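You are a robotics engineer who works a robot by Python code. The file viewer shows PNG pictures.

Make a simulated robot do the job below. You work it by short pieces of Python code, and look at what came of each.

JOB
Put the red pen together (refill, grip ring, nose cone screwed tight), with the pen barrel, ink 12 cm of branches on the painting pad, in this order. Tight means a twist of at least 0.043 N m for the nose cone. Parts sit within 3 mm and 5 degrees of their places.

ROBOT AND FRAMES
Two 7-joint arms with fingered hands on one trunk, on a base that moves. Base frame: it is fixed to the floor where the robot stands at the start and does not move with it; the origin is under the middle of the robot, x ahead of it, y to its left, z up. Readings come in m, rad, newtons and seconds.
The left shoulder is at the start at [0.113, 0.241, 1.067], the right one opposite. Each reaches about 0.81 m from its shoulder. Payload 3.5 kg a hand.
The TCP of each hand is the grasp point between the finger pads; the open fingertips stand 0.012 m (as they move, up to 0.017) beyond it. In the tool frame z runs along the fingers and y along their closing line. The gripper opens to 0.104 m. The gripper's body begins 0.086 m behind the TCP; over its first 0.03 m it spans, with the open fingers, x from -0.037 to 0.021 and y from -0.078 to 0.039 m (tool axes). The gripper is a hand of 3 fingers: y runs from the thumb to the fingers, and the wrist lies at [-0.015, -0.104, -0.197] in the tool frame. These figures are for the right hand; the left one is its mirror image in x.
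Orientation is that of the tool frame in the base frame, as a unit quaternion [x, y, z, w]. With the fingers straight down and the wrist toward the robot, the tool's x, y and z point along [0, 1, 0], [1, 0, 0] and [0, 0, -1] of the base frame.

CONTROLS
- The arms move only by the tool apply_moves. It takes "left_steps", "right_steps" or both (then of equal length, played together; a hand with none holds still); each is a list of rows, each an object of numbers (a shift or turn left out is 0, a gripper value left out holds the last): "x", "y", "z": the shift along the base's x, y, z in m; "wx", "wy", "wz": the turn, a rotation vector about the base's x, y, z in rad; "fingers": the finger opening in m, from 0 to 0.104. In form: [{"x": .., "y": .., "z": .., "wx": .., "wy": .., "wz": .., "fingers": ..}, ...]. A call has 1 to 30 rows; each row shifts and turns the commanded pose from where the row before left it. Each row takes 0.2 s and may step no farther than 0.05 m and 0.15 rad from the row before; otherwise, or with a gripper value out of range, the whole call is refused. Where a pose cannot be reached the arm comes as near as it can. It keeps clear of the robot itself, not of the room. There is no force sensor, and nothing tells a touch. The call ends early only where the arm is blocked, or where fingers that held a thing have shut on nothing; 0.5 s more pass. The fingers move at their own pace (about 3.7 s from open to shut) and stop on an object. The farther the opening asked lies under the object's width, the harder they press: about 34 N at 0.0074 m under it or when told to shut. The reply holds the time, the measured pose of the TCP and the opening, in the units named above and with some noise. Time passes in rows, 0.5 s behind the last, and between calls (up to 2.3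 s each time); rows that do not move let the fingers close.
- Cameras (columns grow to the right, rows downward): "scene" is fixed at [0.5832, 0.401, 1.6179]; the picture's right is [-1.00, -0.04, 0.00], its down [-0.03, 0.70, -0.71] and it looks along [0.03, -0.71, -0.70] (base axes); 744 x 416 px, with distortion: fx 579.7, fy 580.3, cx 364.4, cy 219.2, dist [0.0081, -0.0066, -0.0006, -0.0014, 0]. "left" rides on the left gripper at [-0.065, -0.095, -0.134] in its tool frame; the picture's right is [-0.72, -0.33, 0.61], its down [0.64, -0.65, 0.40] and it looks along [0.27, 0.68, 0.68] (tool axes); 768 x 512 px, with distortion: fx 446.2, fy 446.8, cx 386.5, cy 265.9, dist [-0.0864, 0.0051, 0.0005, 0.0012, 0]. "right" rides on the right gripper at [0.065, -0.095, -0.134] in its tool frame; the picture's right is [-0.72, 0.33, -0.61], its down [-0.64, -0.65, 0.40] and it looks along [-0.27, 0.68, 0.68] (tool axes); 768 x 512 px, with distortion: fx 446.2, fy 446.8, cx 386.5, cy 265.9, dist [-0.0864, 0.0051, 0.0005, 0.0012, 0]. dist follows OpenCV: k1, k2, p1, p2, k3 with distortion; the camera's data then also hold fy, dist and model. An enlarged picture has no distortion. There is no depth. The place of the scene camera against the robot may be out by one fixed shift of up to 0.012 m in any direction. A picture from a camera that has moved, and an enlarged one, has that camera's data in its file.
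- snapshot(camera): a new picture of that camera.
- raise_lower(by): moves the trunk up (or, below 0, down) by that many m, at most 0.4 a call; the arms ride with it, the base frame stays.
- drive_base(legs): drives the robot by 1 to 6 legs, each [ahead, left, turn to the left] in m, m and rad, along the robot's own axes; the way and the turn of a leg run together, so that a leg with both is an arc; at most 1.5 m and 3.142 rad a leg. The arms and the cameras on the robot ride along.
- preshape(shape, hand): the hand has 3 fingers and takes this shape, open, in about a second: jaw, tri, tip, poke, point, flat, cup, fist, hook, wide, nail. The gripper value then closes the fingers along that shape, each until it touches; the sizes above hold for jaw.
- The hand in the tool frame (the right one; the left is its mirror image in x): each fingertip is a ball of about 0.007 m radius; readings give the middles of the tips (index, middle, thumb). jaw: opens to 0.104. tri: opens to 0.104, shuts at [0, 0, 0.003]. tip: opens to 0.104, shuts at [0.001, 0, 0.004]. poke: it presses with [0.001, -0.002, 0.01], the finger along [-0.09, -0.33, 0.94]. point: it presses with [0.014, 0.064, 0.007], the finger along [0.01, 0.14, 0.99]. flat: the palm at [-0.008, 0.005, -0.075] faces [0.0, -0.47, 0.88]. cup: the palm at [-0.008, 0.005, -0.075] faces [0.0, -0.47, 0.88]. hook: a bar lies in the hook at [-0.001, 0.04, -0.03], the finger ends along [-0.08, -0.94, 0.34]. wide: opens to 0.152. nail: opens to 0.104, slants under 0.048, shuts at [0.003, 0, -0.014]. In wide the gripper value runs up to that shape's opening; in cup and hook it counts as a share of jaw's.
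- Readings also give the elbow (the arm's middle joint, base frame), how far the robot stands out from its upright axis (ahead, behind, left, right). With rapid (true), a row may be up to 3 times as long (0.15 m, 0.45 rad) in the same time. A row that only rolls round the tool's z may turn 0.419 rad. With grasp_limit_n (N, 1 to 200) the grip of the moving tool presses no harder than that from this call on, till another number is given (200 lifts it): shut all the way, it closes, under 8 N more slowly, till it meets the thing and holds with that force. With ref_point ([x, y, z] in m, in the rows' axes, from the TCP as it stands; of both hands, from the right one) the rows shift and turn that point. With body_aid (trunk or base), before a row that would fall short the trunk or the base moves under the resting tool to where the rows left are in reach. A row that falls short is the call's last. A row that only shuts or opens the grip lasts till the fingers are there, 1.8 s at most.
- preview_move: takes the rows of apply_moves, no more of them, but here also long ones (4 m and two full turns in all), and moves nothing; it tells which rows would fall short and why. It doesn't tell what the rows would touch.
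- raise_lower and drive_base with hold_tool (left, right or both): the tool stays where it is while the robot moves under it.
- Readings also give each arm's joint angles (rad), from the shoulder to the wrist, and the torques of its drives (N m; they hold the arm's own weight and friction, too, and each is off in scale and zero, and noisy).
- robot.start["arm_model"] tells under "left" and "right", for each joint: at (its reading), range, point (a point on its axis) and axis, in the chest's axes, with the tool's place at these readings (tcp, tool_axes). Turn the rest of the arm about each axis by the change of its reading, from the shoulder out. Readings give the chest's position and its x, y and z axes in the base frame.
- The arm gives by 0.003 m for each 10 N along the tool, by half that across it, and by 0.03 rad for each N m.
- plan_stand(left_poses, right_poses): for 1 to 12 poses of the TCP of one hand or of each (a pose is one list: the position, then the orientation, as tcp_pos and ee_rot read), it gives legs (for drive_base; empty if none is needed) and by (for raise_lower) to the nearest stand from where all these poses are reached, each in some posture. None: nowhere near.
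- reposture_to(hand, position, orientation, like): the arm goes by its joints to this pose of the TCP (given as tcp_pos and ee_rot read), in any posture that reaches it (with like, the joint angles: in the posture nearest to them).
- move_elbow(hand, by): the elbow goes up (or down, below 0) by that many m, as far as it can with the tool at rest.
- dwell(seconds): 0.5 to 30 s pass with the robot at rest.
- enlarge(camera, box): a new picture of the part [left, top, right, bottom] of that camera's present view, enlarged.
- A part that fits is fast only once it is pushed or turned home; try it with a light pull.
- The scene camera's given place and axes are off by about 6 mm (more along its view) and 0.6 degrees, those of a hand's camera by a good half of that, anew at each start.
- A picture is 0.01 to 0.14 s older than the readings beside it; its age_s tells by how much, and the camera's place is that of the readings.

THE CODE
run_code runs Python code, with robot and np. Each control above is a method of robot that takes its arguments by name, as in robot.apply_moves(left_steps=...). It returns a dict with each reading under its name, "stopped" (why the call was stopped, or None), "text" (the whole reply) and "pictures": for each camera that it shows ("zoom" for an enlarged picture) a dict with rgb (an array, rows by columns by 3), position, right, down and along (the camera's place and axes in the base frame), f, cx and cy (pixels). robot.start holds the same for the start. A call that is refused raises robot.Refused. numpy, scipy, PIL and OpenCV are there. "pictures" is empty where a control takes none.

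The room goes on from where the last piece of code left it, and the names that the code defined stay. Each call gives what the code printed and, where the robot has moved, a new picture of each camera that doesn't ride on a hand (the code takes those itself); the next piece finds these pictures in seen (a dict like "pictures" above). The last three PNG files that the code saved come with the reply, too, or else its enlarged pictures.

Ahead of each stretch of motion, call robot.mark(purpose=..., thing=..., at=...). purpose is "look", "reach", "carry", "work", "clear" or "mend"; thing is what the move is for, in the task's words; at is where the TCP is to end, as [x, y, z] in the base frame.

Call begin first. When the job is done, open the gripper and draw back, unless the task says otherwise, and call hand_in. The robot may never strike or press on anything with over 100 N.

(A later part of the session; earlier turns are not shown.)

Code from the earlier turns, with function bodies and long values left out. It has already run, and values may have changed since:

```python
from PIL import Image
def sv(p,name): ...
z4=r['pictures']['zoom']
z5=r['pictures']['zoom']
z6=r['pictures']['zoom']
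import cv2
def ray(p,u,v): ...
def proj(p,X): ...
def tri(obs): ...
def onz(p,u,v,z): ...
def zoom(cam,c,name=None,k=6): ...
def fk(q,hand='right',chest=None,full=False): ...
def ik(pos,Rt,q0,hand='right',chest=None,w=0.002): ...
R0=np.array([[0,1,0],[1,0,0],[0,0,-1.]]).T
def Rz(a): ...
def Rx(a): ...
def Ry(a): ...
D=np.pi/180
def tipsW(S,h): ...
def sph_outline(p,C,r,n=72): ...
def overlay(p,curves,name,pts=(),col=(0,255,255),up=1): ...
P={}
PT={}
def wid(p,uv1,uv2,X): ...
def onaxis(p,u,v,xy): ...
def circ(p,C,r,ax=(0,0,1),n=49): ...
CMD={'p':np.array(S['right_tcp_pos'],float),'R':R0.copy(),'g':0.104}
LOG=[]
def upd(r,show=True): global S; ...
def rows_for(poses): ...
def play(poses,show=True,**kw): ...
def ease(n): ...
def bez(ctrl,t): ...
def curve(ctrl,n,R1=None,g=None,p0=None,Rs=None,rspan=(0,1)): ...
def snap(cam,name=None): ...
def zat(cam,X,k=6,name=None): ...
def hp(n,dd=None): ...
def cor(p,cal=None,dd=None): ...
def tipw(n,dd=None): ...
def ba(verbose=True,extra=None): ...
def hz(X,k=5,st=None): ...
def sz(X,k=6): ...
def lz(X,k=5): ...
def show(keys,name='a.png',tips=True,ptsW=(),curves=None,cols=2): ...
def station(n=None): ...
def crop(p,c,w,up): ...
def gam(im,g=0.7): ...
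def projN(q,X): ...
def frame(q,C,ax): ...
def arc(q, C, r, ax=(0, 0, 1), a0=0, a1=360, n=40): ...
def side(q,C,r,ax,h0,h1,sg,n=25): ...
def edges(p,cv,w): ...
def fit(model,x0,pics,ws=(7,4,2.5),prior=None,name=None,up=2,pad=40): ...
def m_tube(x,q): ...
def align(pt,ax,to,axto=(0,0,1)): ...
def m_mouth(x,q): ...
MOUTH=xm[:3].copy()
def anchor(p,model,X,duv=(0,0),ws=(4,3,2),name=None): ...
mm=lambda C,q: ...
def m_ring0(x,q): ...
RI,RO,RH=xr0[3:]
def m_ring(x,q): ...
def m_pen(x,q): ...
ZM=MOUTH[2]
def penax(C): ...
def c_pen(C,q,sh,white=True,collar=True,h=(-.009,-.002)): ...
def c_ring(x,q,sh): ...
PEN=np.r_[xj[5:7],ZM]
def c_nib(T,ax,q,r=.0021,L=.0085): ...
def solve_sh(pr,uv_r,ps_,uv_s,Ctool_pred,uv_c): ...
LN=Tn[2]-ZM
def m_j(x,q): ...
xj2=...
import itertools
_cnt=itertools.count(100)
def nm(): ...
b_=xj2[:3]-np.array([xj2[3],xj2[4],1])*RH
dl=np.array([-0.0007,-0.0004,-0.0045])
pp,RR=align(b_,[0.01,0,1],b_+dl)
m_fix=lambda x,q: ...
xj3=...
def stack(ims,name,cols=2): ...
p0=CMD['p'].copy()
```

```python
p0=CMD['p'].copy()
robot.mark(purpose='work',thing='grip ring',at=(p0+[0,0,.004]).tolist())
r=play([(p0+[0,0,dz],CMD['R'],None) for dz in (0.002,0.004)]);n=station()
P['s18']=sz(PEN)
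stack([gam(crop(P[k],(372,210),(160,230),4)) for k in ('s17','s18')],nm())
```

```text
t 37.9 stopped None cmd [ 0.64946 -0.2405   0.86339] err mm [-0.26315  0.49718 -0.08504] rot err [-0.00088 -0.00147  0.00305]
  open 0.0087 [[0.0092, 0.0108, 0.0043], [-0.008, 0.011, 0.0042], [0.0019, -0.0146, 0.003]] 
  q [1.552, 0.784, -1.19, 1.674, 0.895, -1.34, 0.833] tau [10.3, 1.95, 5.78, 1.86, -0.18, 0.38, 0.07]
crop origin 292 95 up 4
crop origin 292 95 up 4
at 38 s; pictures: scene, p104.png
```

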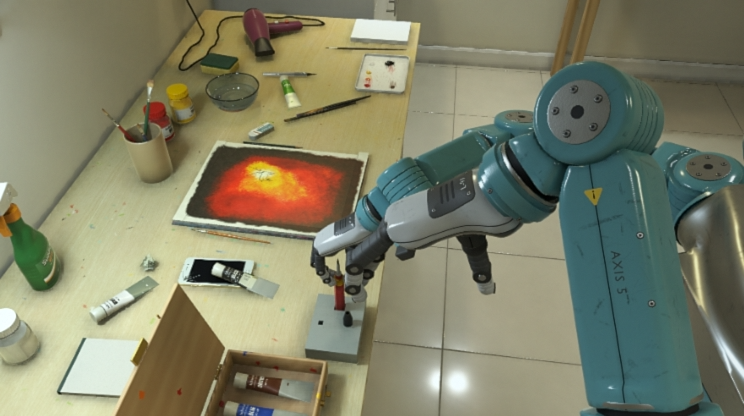

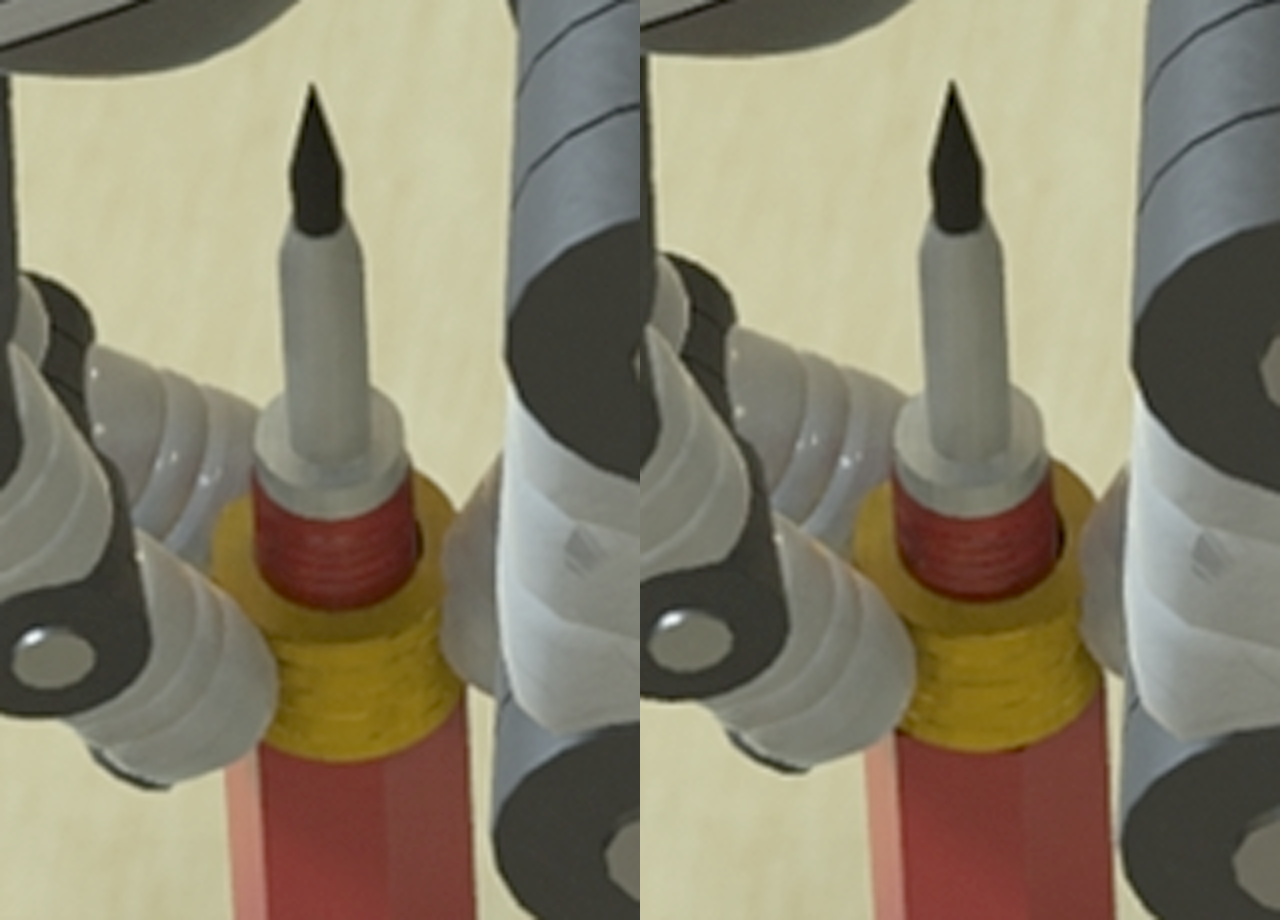

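```python
p0=np.array([CMD['p'][0]+0.0003,CMD['p'][1],0.8618])
robot.mark(purpose='work',thing='grip ring',at=(p0-[0,0,.005]).tolist())
r=play([(p0+[0,0,dz],CMD['R'],0.0) for dz in (0.005,0.009,0.010,0.007,0.003,0.0,-0.002,-0.0035,-0.005)],grasp_limit_n=11);n=station()
P['s19']=sz(PEN);P['r19']=hz(PEN-[0,0,.0255],4)
stack([gam(crop(P[k],(372,210),(160,230),4)) for k in ('s17','s19')],nm());sv(P['r19'],nm())
```

```text
t 40.0 stopped None cmd [ 0.64976 -0.2405   0.8568 ] err mm [-0.96315  0.69718  5.5    ] rot err [-0.0023  -0.00571  0.0031 ]
  open 0.0087 [[0.0084, 0.0106, 0.004], [-0.0087, 0.0094, 0.0039], [0.0009, -0.0126, 0.0033]] 
  q [1.541, 0.784, -1.187, 1.672, 0.885, -1.332, 0.834] tau [6.98, 1.29, 3.72, 0.78, 0.06, 0.08, 0.0]
crop origin 292 95 up 4
crop origin 292 95 up 4
at 40 s; pictures: scene, p105.png, p106.png
```

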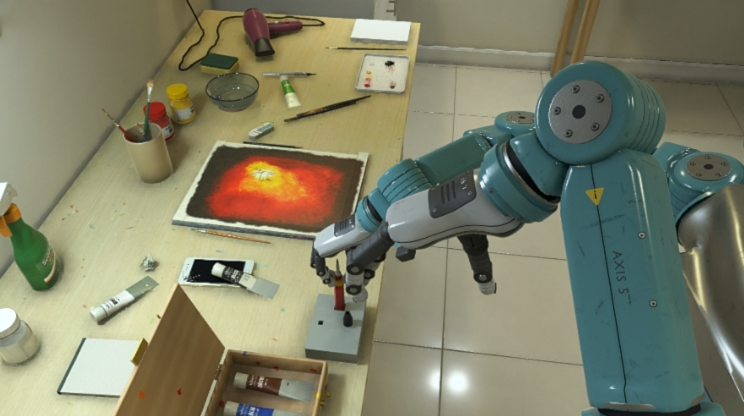

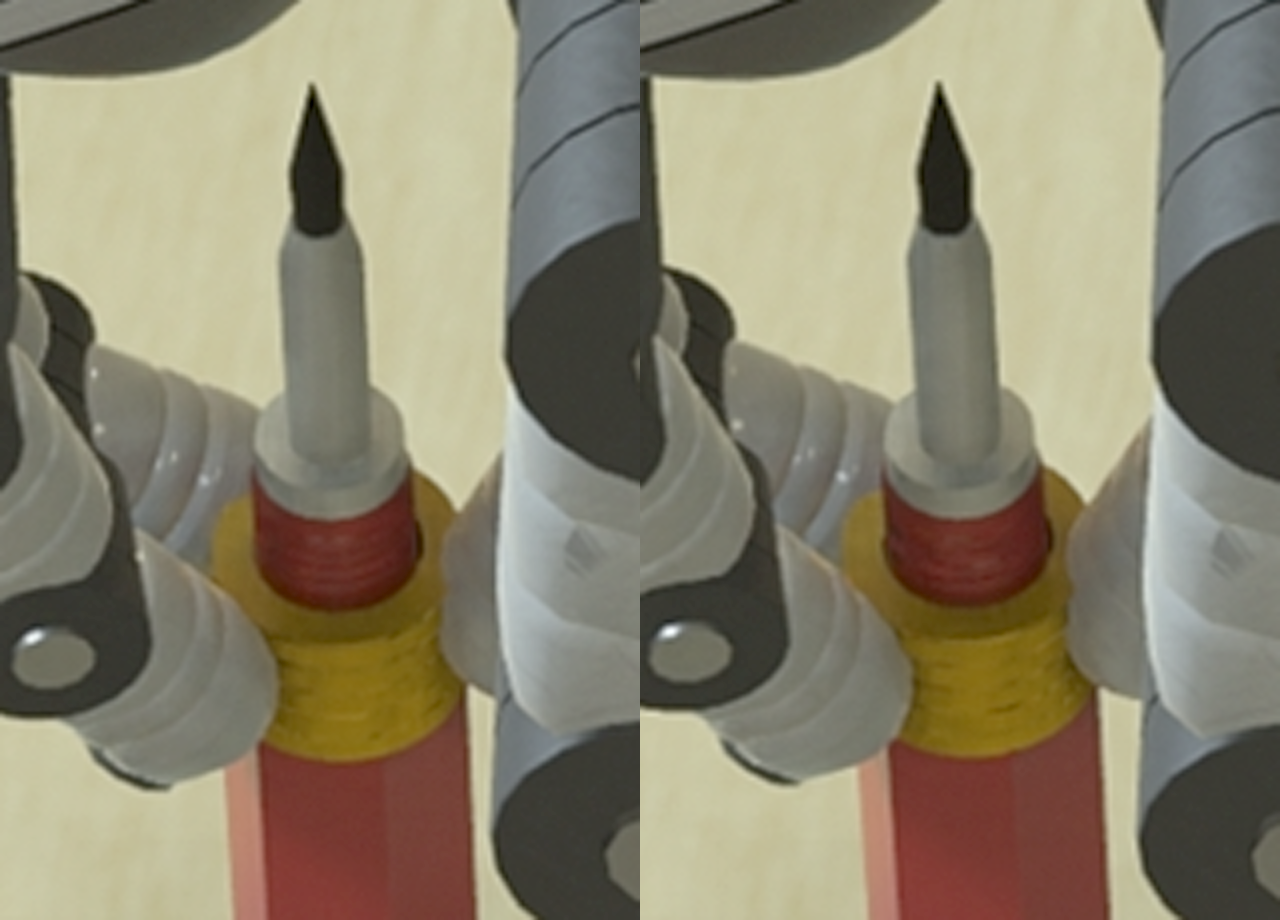

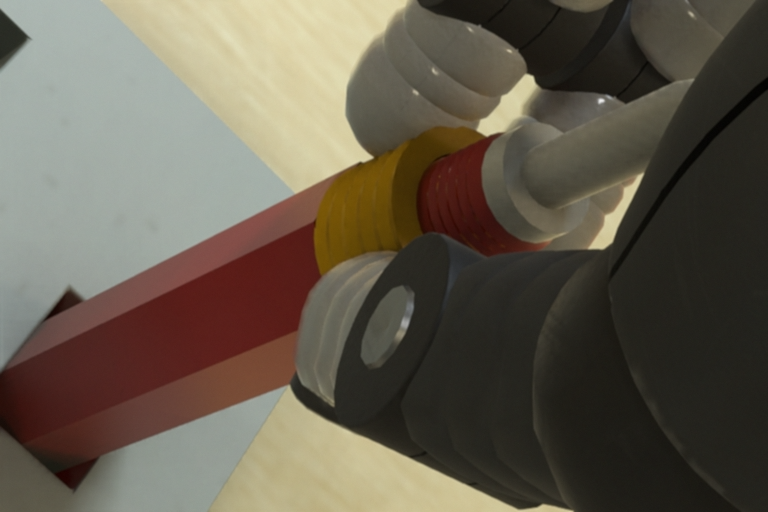

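```python
robot.mark(purpose='work',thing='grip ring',at=(p0+[0,0,.003]).tolist())
r=play([(p0+[-0.0002,0,dz],CMD['R'],0.0) for dz in (-0.002,0.001,0.003)],grasp_limit_n=6);n=station()
P['s20']=sz(PEN)
stack([gam(crop(P[k],(372,210),(160,230),4)) for k in ('s19','s20')],nm())
```

```text
t 40.9 stopped None cmd [ 0.64956 -0.2405   0.8648 ] err mm [-0.56315  0.29718  1.3    ] rot err [-0.00371 -0.00147  0.00305]
  open 0.0077 [[0.0091, 0.0111, 0.0037], [-0.009, 0.0107, 0.0043], [-0.0001, -0.0128, 0.0028]] 
  q [1.548, 0.782, -1.182, 1.672, 0.894, -1.346, 0.829] tau [9.59, 2.33, 5.8, 1.9, -0.24, 0.37, 0.12]
crop origin 292 95 up 4
crop origin 292 95 up 4
at 41 s; pictures: scene, p107.png
```

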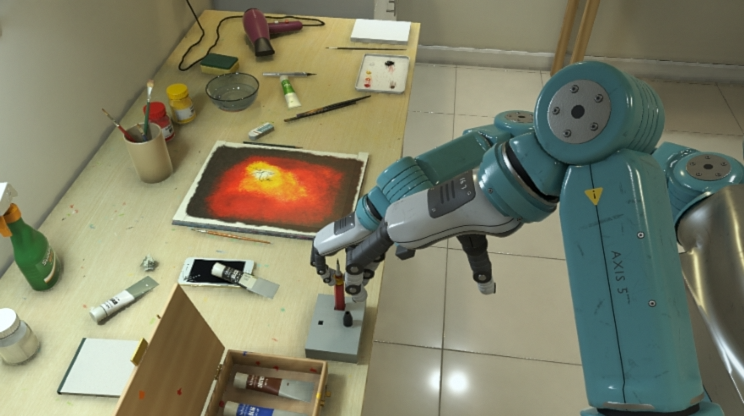

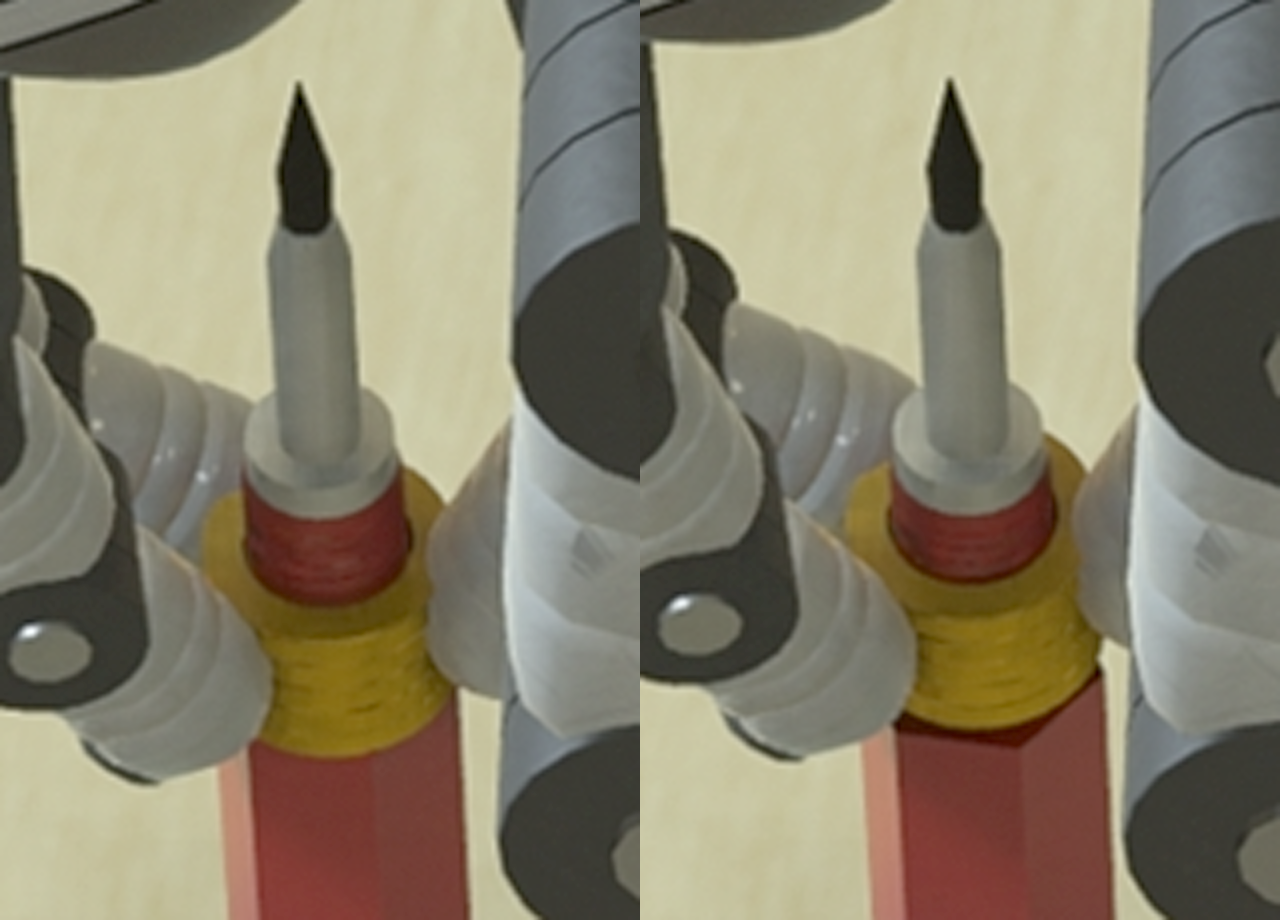

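```python
for s_,_,_ in LOG[-6:]: print(s_['chest position'],s_['chest axes'][0],s_['robot x, y, heading'],s_['left_tcp_pos'])
robot.mark(purpose='work',thing='grip ring',at=(p0-[0,0,.004]).tolist())
r=play([(p0+[-0.0003,0,dz],CMD['R'],0.0) for dz in (0.008,0.014,0.016,0.011,0.004,0.0,-0.003,-0.006,-0.009,-0.011,-0.011)],grasp_limit_n=16);n=station()
P['s21']=sz(PEN);P['r21']=hz(PEN-[0,0,.0255],4)
stack([gam(crop(P[k],(372,210),(160,230),4)) for k in ('s19','s21')],nm());sv(P['r21'],nm())
```

```text
[0.0935, -0.0014, 1.0724] [0.9658, 0.0, -0.2593] [-0.0013, -0.0035, 0.002] [0.5415, 0.0524, 1.2049]
[0.0936, -0.0014, 1.0724] [0.9658, 0.0, -0.2593] [-0.0013, -0.0035, 0.002] [0.5415, 0.0524, 1.2049]
[0.0934, -0.0001, 1.072] [0.9659, 0.0, -0.2589] [-0.0013, -0.0035, 0.002] [0.5412, 0.0525, 1.2051]
[0.0937, -0.0002, 1.0718] [0.9658, 0.0, -0.2593] [-0.0013, -0.0035, 0.002] [0.5415, 0.0525, 1.2048]
[0.093, 0.0, 1.072] [0.966, -0.0001, -0.2586] [-0.0013, -0.0035, 0.002] [0.5413, 0.0524, 1.2043]
[0.0936, -0.0002, 1.0718] [0.9658, 0.0, -0.2593] [-0.0013, -0.0035, 0.002] [0.5418, 0.0523, 1.2043]
t 43.3 stopped None cmd [ 0.64946 -0.2405   0.8508 ] err mm [0.73685 0.49718 9.2    ] rot err [ 0.00053 -0.0142   0.00321]
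  open 0.0084 [[0.0088, 0.0098, 0.0032], [-0.0092, 0.0104, 0.0028], [-0.0001, -0.0128, 0.0028]] 
  q [1.545, 0.785, -1.204, 1.672, 0.881, -1.316, 0.843] tau [4.19, 1.58, 1.42, 0.41, 0.47, -0.42, 0.01]
crop origin 292 95 up 4
crop origin 292 95 up 4
at 43 s; pictures: scene, p108.png, p109.png
```

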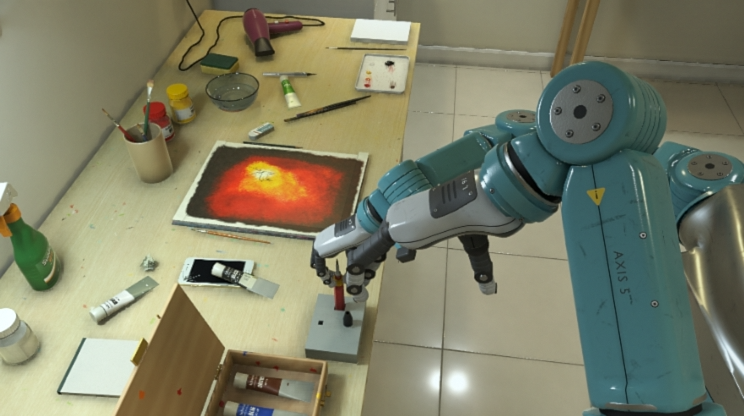

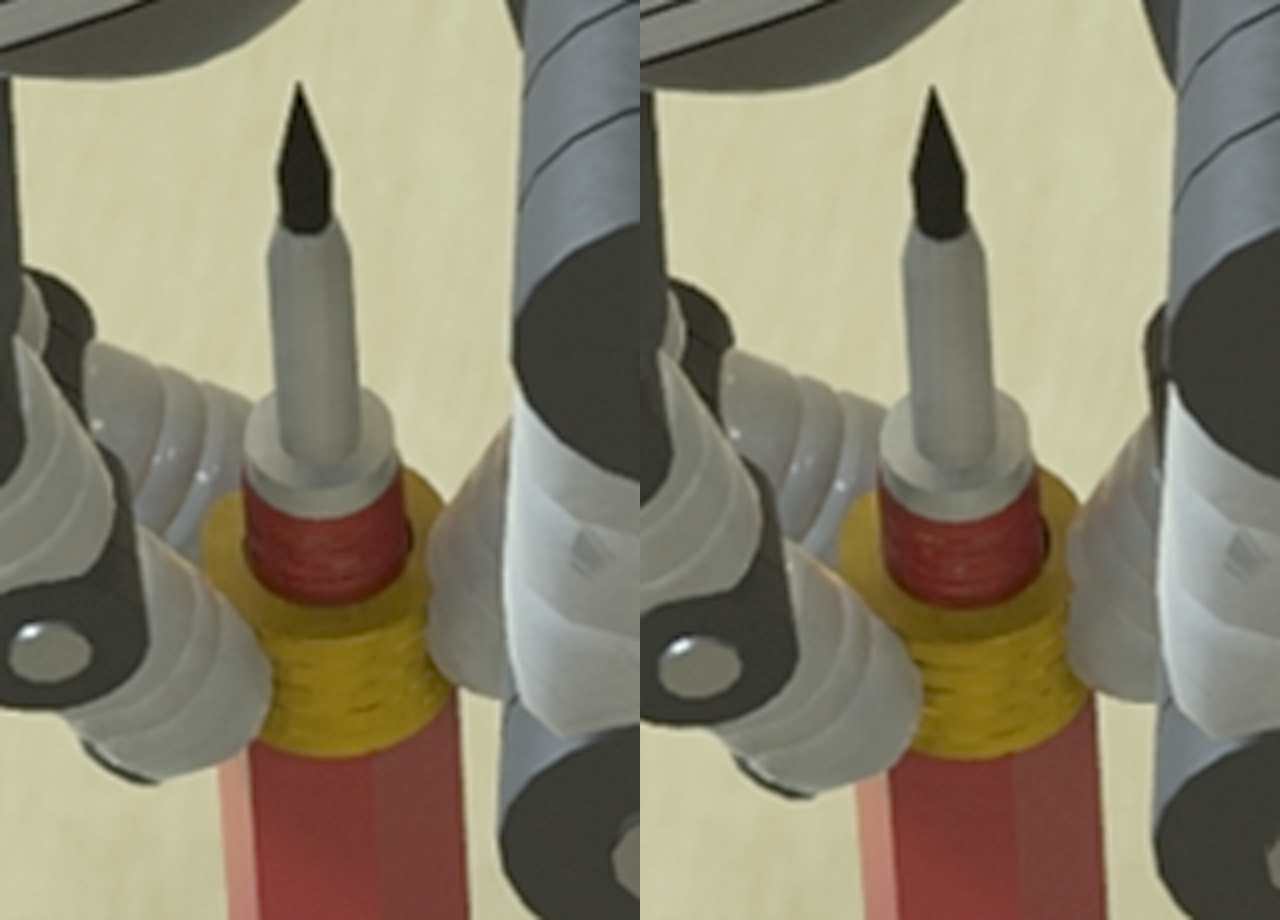

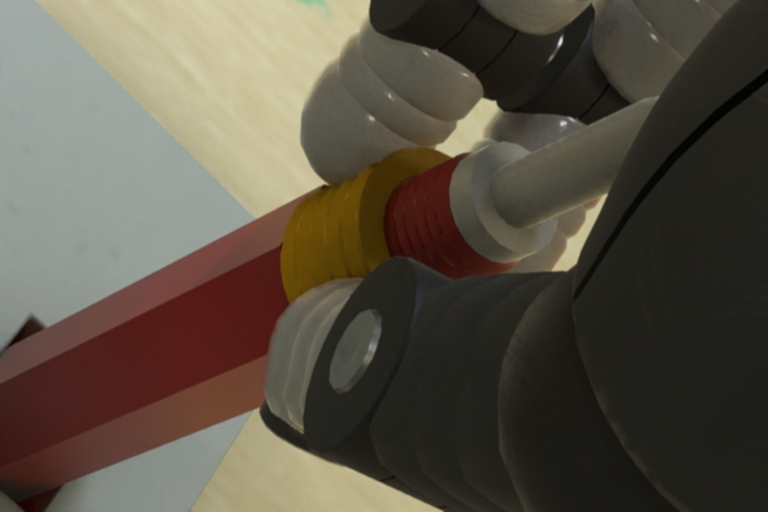

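```python
robot.mark(purpose='work',thing='grip ring',at=(p0+[0,0,.0015]).tolist())
r=play([(p0+[-0.0003,0,dz],CMD['R'],0.0) for dz in (-0.007,-0.003,0.0,0.0015)],grasp_limit_n=6);n=station()
P['s22']=sz(PEN)
stack([gam(crop(P[k],(372,210),(160,230),4)) for k in ('s21','s22')],nm())
```

```text
t 44.6 stopped None cmd [ 0.64946 -0.2405   0.8633 ] err mm [-0.66315  0.49718 -0.2    ] rot err [-0.00088 -0.0043   0.00308]
  open 0.0074 [[0.0088, 0.0109, 0.0046], [-0.0093, 0.0099, 0.0046], [0.0017, -0.0142, 0.0027]] 
  q [1.553, 0.785, -1.197, 1.672, 0.897, -1.333, 0.834] tau [10.17, 1.64, 5.87, 1.45, -0.22, 0.44, 0.07]
crop origin 292 95 up 4
crop origin 292 95 up 4
at 45 s; pictures: scene, p110.png
```

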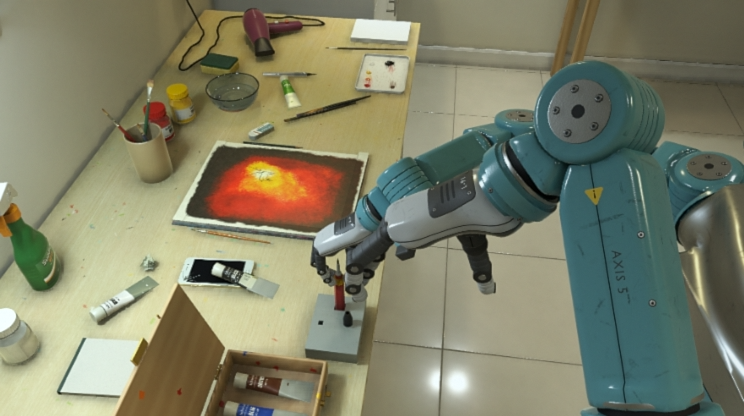

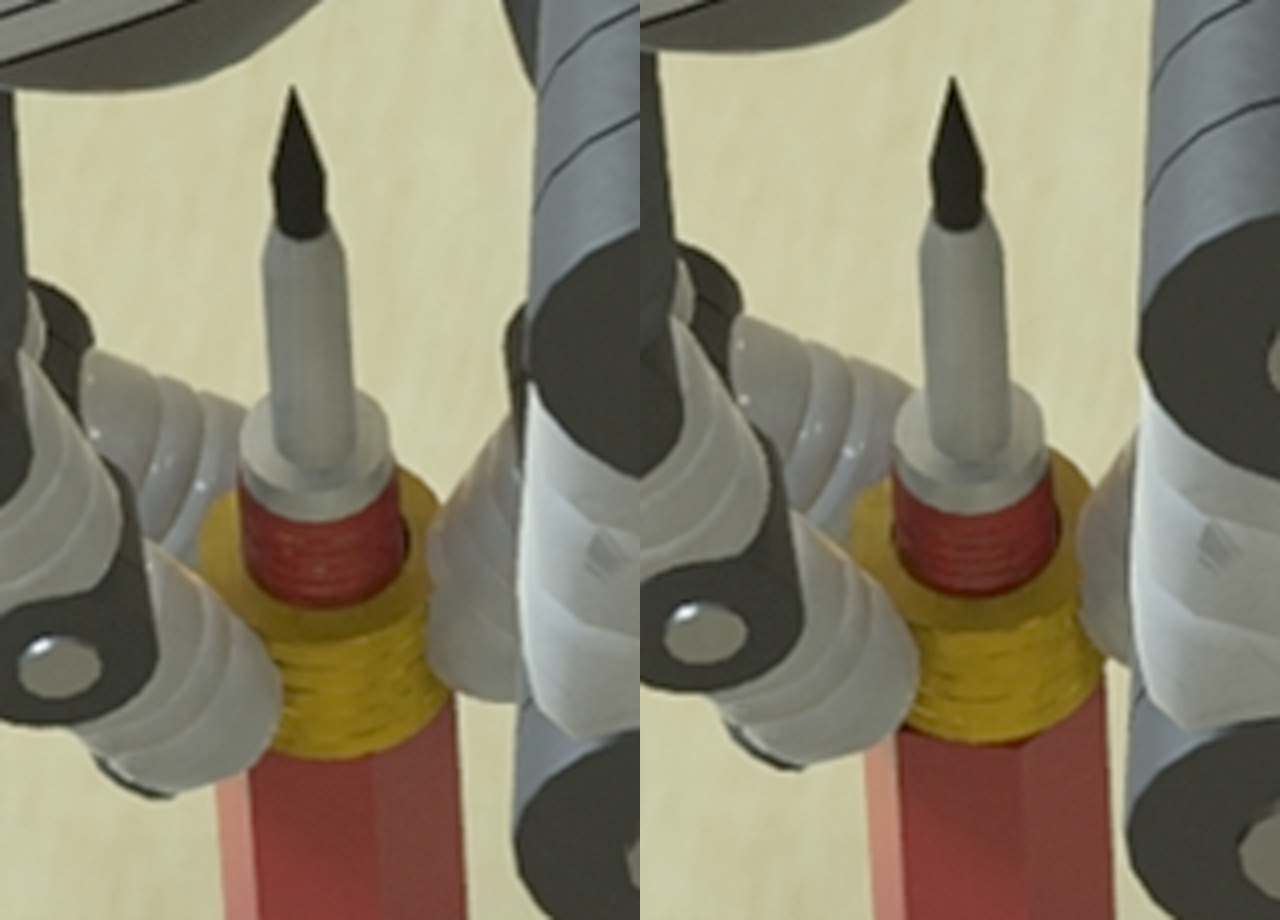

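```python
robot.mark(purpose='clear',thing='grip ring',at=[0.6495,-0.2405,0.8605])
q0=np.array([CMD['p'][0],CMD['p'][1],0.8603])
r=play([(q0,CMD['R'],None),(q0,CMD['R'],0.030)])
def m_cone0(x,q):
    C=x[:3]
    return [arc(q,C,x[3]),arc(q,C,x[4],a0=110,a1=250,n=15),arc(q,C-[0,0,x[6]],x[5],a0=-80,a1=80)]
xc0=fit(m_cone0,np.r_[PT['conetop'],.0032,.0047,.0087,.030],[z6,z4,z5,P['s2']],name=nm(),up=3,ws=(4,3,2),pad=15)
CONE=xc0[:3].copy()
Rg=Rz(20*D)@R0@Ry(-6*D)
gp=np.array([CONE[0]+0.0006,CONE[1]+0.0004,0.7932])
robot.mark(purpose='reach',thing='nose cone',at=gp.tolist())
ps=curve([[q0[0]-0.001,q0[1]+0.022,0.872],[gp[0],gp[1]+0.006,0.88],[gp[0],gp[1]+0.003,0.86],[gp[0],gp[1],0.826]],11,Rg,rspan=(0.05,0.7))
for pp,RR,_ in ps: print(RR.T@(PEN+[0,0,0.04]-pp),RR.T@(PEN+[0,0,-0.009]-pp))
r=play(ps);n=station()
P['r23']=hz(CONE,3.5);P['s23']=sz(CONE+[0,-.03,.03]);P['r23f']=snap('right');P['r23f']['st']=n
show(['r23','s23','r23f'],nm(),ptsW=[CONE]);print(tipw(n))
```

```text
t 46.2 stopped None cmd [ 0.64946 -0.2405   0.8603 ] err mm [-0.76315 -0.00282  1.1    ] rot err [-0.00088 -0.0043   0.00308]
  open 0.0271 [[0.0088, 0.0218, 0.0045], [-0.008, 0.0229, 0.0036], [-0.0003, -0.0233, 0.0027]] 
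  q [1.548, 0.785, -1.199, 1.67, 0.892, -1.328, 0.836] tau [9.95, 2.06, 5.78, 1.51, -0.21, 0.43, 0.1]
fit [ 0.63367 -0.2045   0.81011  0.00326  0.00466  0.00865  0.02996] n 380 med res 0.14
[-0.0025   0.00013 -0.05119] [-0.00129  0.00006 -0.00221]
[-0.00772  0.0007  -0.04845] [-0.00634  0.00061  0.00053]
[-0.01587  0.00169 -0.04463] [-0.01392  0.00154  0.00434]
[-0.02531  0.00266 -0.04121] [-0.02265  0.00246  0.00771]
[-0.03424  0.0029  -0.04021] [-0.03074  0.0027   0.00867]
[-0.04112  0.00201 -0.04323] [-0.03677  0.00189  0.00557]
[-0.04544  0.00041 -0.05055] [-0.04032  0.00041 -0.00181]
[-0.04698  0.00117 -0.06119] [-0.04185  0.00117 -0.01245]
[-0.04747  0.00163 -0.07167] [-0.04235  0.00163 -0.02293]
[-0.04765  0.00188 -0.07921] [-0.04252  0.00188 -0.03048]
[-0.0477   0.00197 -0.08194] [-0.04258  0.00197 -0.03321]
t 48.7 stopped None cmd [ 0.63427 -0.2041   0.826  ] err mm [-1.26502 -0.60266  1.     ] rot err [0.00265 0.00039 0.00244]
  open 0.0272 [[0.0088, 0.0218, 0.0045], [-0.008, 0.0229, 0.0036], [-0.0003, -0.0233, 0.0027]] 
  q [1.484, 0.771, -1.227, 1.714, 0.918, -1.189, 0.555] tau [9.44, 1.69, 5.69, 1.88, -0.19, 0.54, 0.13]
[[ 0.65192 -0.18886  0.8206 ]
 [ 0.65863 -0.2041   0.82326]
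 [ 0.61257 -0.21261  0.82335]]
at 49 s; pictures: scene, p111.png, p112.png
```

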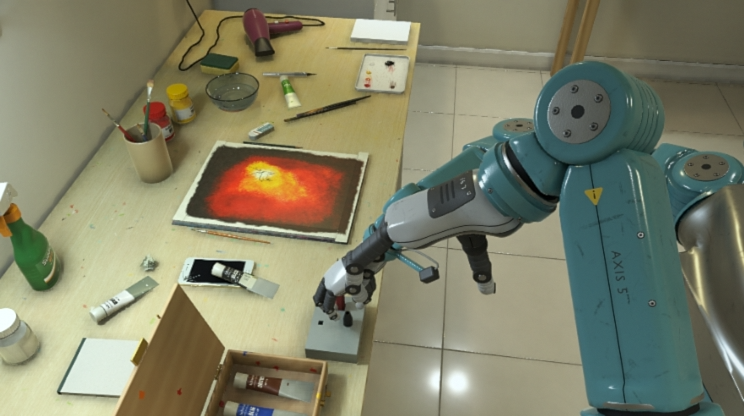

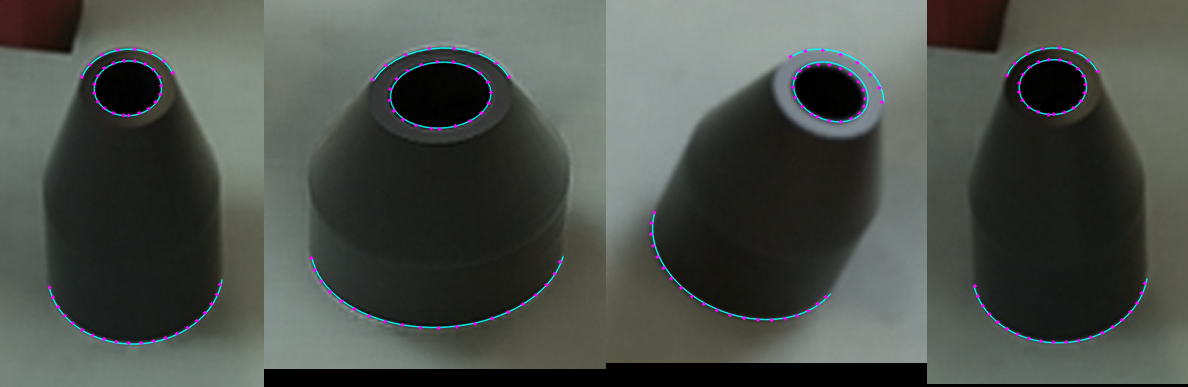

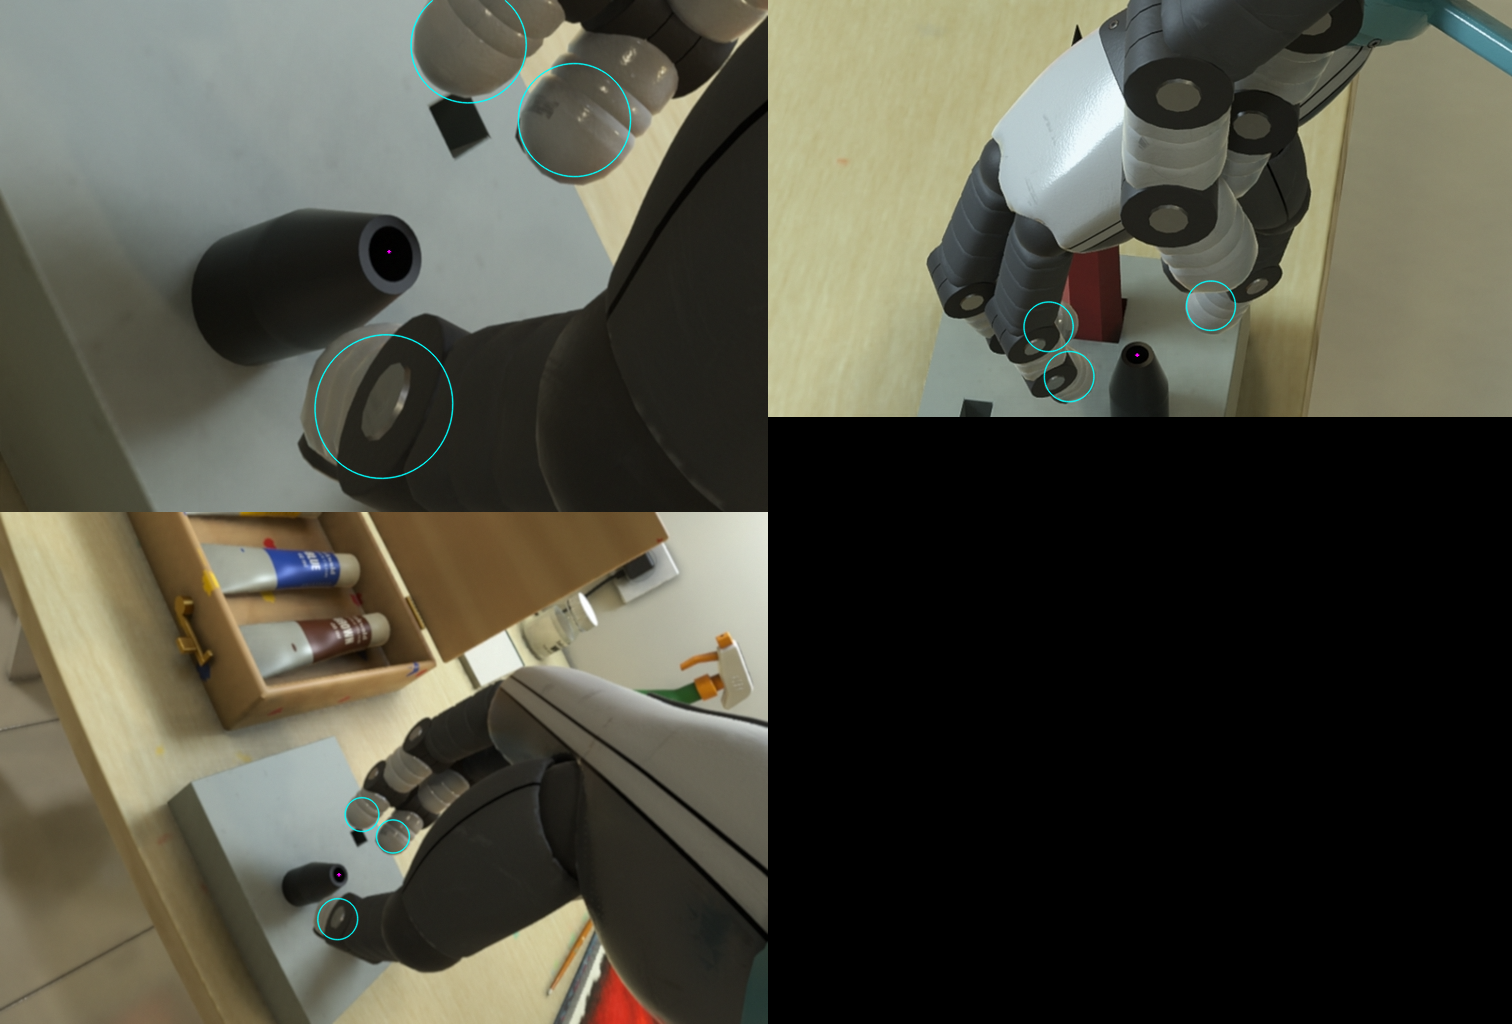

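```python
gp=np.array([CONE[0]+0.0003,CONE[1]+0.0002,0.7928])
r=play(curve([gp],6,g=0.022),grasp_limit_n=6)
r=play([(CMD['p'],CMD['R'],0.0)]);n=station()
P['r24']=hz(CONE-[0,0,.015],3.5);P['s24']=sz(CONE+[0,-.03,.03])
show(['r24','s24'],nm(),ptsW=[CONE],tips=False,curves=lambda p:m_cone0(xc0,cor(p)));print(tipw(n))
```

```text
t 50.3 stopped None cmd [ 0.63397 -0.2043   0.7928 ] err mm [-0.26502  0.29734  0.6    ] rot err [0.00265 0.00039 0.00244]
  open 0.021 [[0.0084, 0.0181, 0.0036], [-0.0094, 0.0173, 0.0033], [0.0004, -0.0191, 0.0037]] 
  q [1.443, 0.771, -1.274, 1.696, 0.871, -1.117, 0.581] tau [9.47, 2.08, 5.81, 1.89, -0.14, 0.47, 0.1]
t 51.4 stopped None cmd [ 0.63397 -0.2043   0.7928 ] err mm [-0.26502  0.29734  0.8    ] rot err [0.00265 0.00039 0.00244]
  open 0.011 [[0.0086, 0.0118, 0.0045], [-0.0079, 0.013, 0.0039], [0.0002, -0.0129, 0.0026]] 
  q [1.443, 0.771, -1.274, 1.696, 0.871, -1.117, 0.581] tau [9.55, 2.74, 5.98, 1.83, -0.13, 0.52, 0.08]
[[ 0.64229 -0.19267  0.78743]
 [ 0.64901 -0.20762  0.78975]
 [ 0.62187 -0.20878  0.79019]]
at 51 s; pictures: scene, p113.png
```

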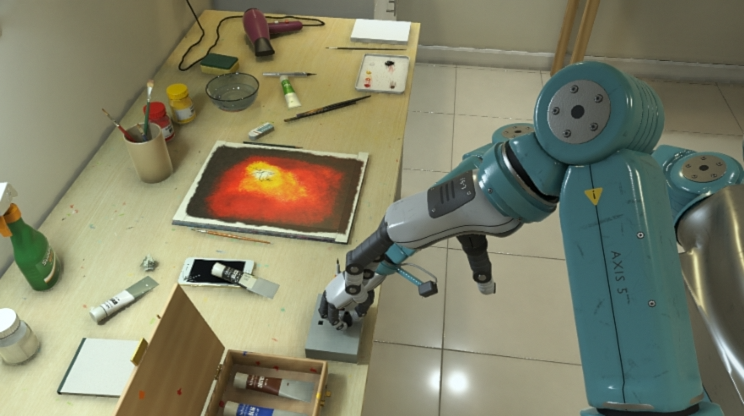

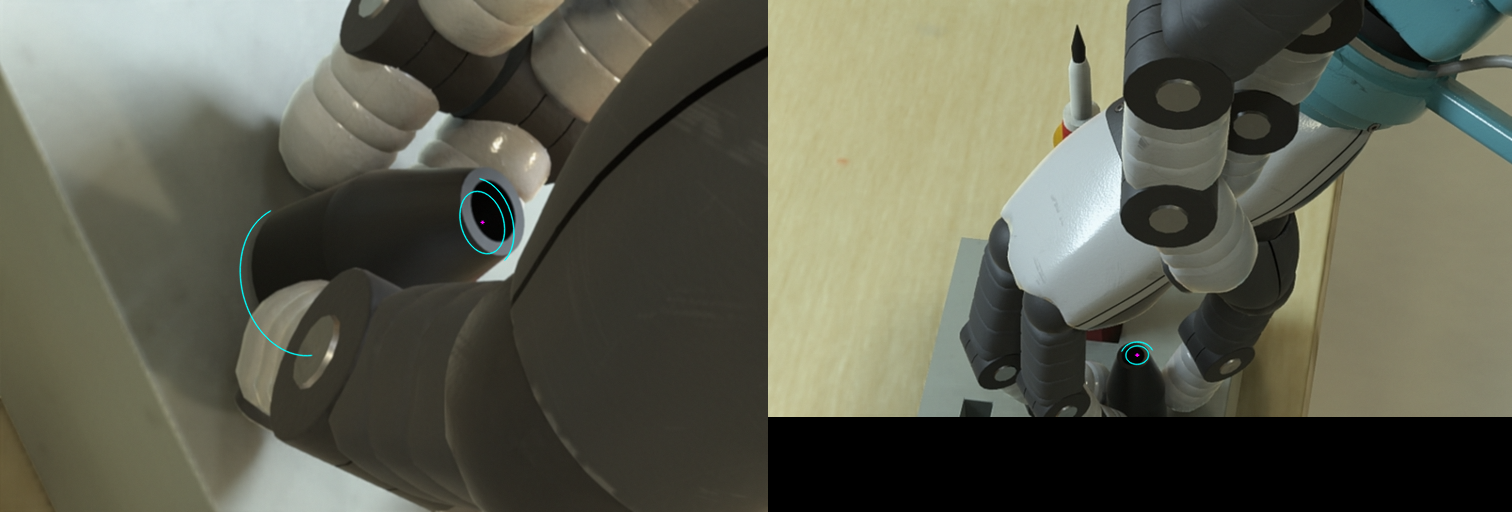

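```python
p0=CMD['p'].copy();tg=np.array([0.6495,-0.2402,0.931])
robot.mark(purpose='carry',thing='nose cone',at=[0.6495,-0.2402,0.880])
ps=curve([p0+[-0.002,0.005,.11],[p0[0]-.002,p0[1]+.005,0.96],[p0[0]+0.004,p0[1]-0.009,0.955],[tg[0],tg[1],0.948],tg],15)
for pp,_,_ in ps: print(round(np.linalg.norm(pp[:2]-MOUTH[:2]),4),round(pp[2]-0.0128-0.913,4),end=' | ')
r=play(ps);n=station()
X=tg-[0,0,.015]
P['r25']=hz(X-[0,0,.0],3.5);P['s25']=sz(X)
show(['r25','s25'],nm(),tips=False,ptsW=[MOUTH,MOUTH+[0,0,.0405]]);print(tipw(n))
```

```text
0.0393 -0.1271 | 0.04 -0.1102 | 0.041 -0.0853 | 0.0415 -0.0566 | 0.041 -0.0287 | 0.0387 -0.0056 | 0.0342 0.0105 | 0.0276 0.0192 | 0.0198 0.0217 | 0.0122 0.0203 | 0.0061 0.0166 | 0.0022 0.0124 | 0.0005 0.0087 | 0.0004 0.0061 | 0.0004 0.0052 | t 54.7 stopped None cmd [ 0.6495 -0.2402  0.931 ] err mm [-0.9 -0.9  1.5] rot err [0.00265 0.00039 0.00244]
  open 0.0106 [[0.0086, 0.0118, 0.0045], [-0.0091, 0.0135, 0.0035], [0.0013, -0.0135, 0.0032]] 
  q [1.676, 0.796, -1.136, 1.62, 1.129, -1.335, 0.382] tau [10.0, 1.2, 5.62, 1.61, -0.14, 0.59, 0.12]
[[ 0.65782 -0.22857  0.92563]
 [ 0.66541 -0.24443  0.92847]
 [ 0.63649 -0.24392  0.92768]]
at 55 s; pictures: scene, p114.png
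```

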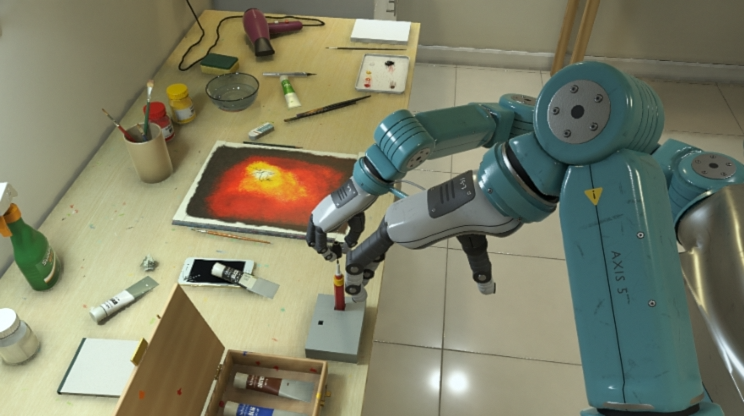

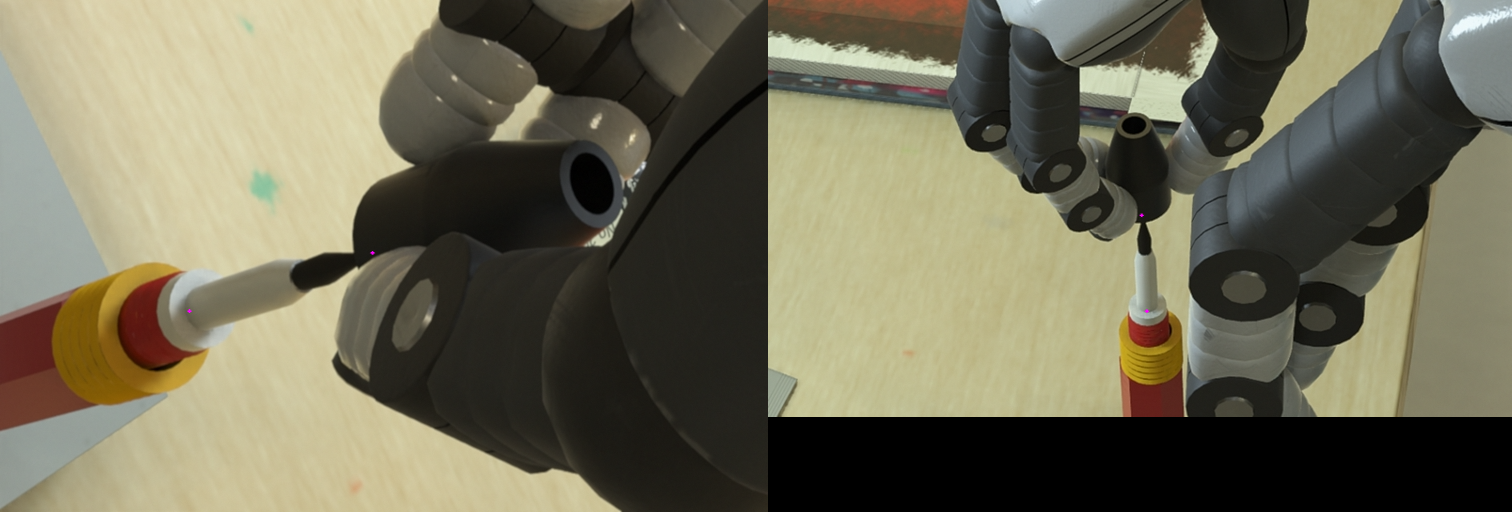

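```python
CI,CT,CR,CH=xc0[3:]
def c_cone(x,q,sh,top=True):   # x[:3] = centre of the cone's base
    B=x[:3]-(sh if q['cam']=='right' else 0);ax=np.array([x[3],x[4],1.]);ax/=np.linalg.norm(ax);T=B+ax*CH
    if q['cam']=='scene':
        cv=[arc(q,B,CR,ax,5,85,20)]
        cv+=[arc(q,T,CI,ax),arc(q,T,CT,ax,95,200,15)] if top else [arc(q,T,CI,ax,-70,70,15),arc(q,T,CT,ax,-110,110,25)]
    else:
        cv=[arc(q,B,CR,ax,-85,-8,25)]
        cv+=[arc(q,T,CI,ax),arc(q,T,CT,ax,-80,80,20)] if top else [arc(q,T,CI,ax,-70,70,15),arc(q,T,CT,ax,-80,80,20)]
    return cv
def m_k(x,q): return c_cone(x[:5],q,x[7:10])+c_pen(np.r_[x[5:7],ZM],q,x[7:10],h=(-.005,-.001))
T0=tri([(cor(P['r25']),592.5,184),(cor(P['s25']),1133.5-768,125)]);print(T0)
xk=fit(m_k,np.r_[T0[0]-[0.0005,0,CH],0.015,0,0.6494,-0.2399,0,0,0],[P['r25'],P['s25']],name=nm(),up=2,ws=(8,6,4,2.5),pad=15,prior=np.r_[[1]*7,.001,.001,.001])
```

```text
(array([ 0.65069, -0.24024,  0.94877]), [0.0002926121066930345, 0.0002926121066929907])
fit [ 0.65021 -0.24057  0.91883  0.01101  0.01952  0.64952 -0.23974 -0.00035
  0.00035 -0.00007] n 297 med res 0.11
at 55 s; pictures: p115.png
```

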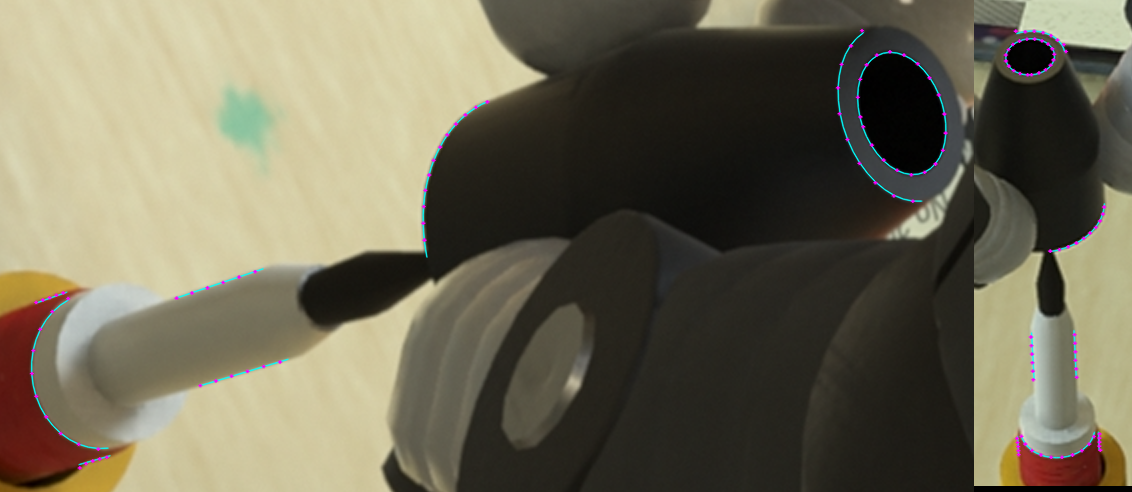

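```python
PEN=np.r_[xk[5:7],ZM]
to=PEN+penax(PEN)*0.005
CT_tool=(CMD['R'].T@(xk[:3]-CMD['p']-xk[7:10]),CMD['R'].T@np.array([xk[3],xk[4],1.]));print(CT_tool)
pp,RR=align(xk[:3],[xk[3],xk[4],1],to,penax(PEN))
r=play(curve([pp+[0,0,.03],pp+[0,0,.01],pp],8,RR));n=station()
P['r26']=hz(PEN+[0,0,.01],3.5);P['s26']=sz(PEN)
def m_k2(x,q):
    sh=x[6:9];C=np.r_[x[5],PEN[1],ZM];ax=penax(C);Cq=C-(sh if q['cam']=='right' else 0)
    cv=c_cone(x[:5],q,sh,False)
    if q['cam']=='right': cv+=[side(q,Cq,.0057,ax,-.006,-.002,-1,10),arc(q,Cq,.00522,ax,-70,10,20)]
    else: cv+=[side(q,Cq,.0057,ax,-.007,-.003,s_,8) for s_ in (1,-1)]
    return cv
x0=np.r_[to,0,0,PEN[0],xk[7:10]]
show(['r26','s26'],nm(),tips=False,curves=lambda p:m_k2(x0,cor(p)),ptsW=[PEN+penax(PEN)*LN])
```

```text
(array([0.00023, 0.00075, 0.01214]), array([-0.09003,  0.01703, -0.99605]))
t 56.6 stopped None cmd [ 0.64864 -0.23958  0.88964] err mm [-0.73783  1.18087  0.56482] rot err [ 0.00008 -0.00205  0.00506]
  open 0.01 [[0.0079, 0.0124, 0.0041], [-0.0091, 0.0135, 0.0035], [0.0002, -0.0129, 0.0028]] 
  q [1.604, 0.829, -1.183, 1.66, 1.08, -1.225, 0.426] tau [10.04, 2.54, 5.71, 1.65, -0.05, 0.64, 0.11]
at 57 s; pictures: scene, p116.png
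```

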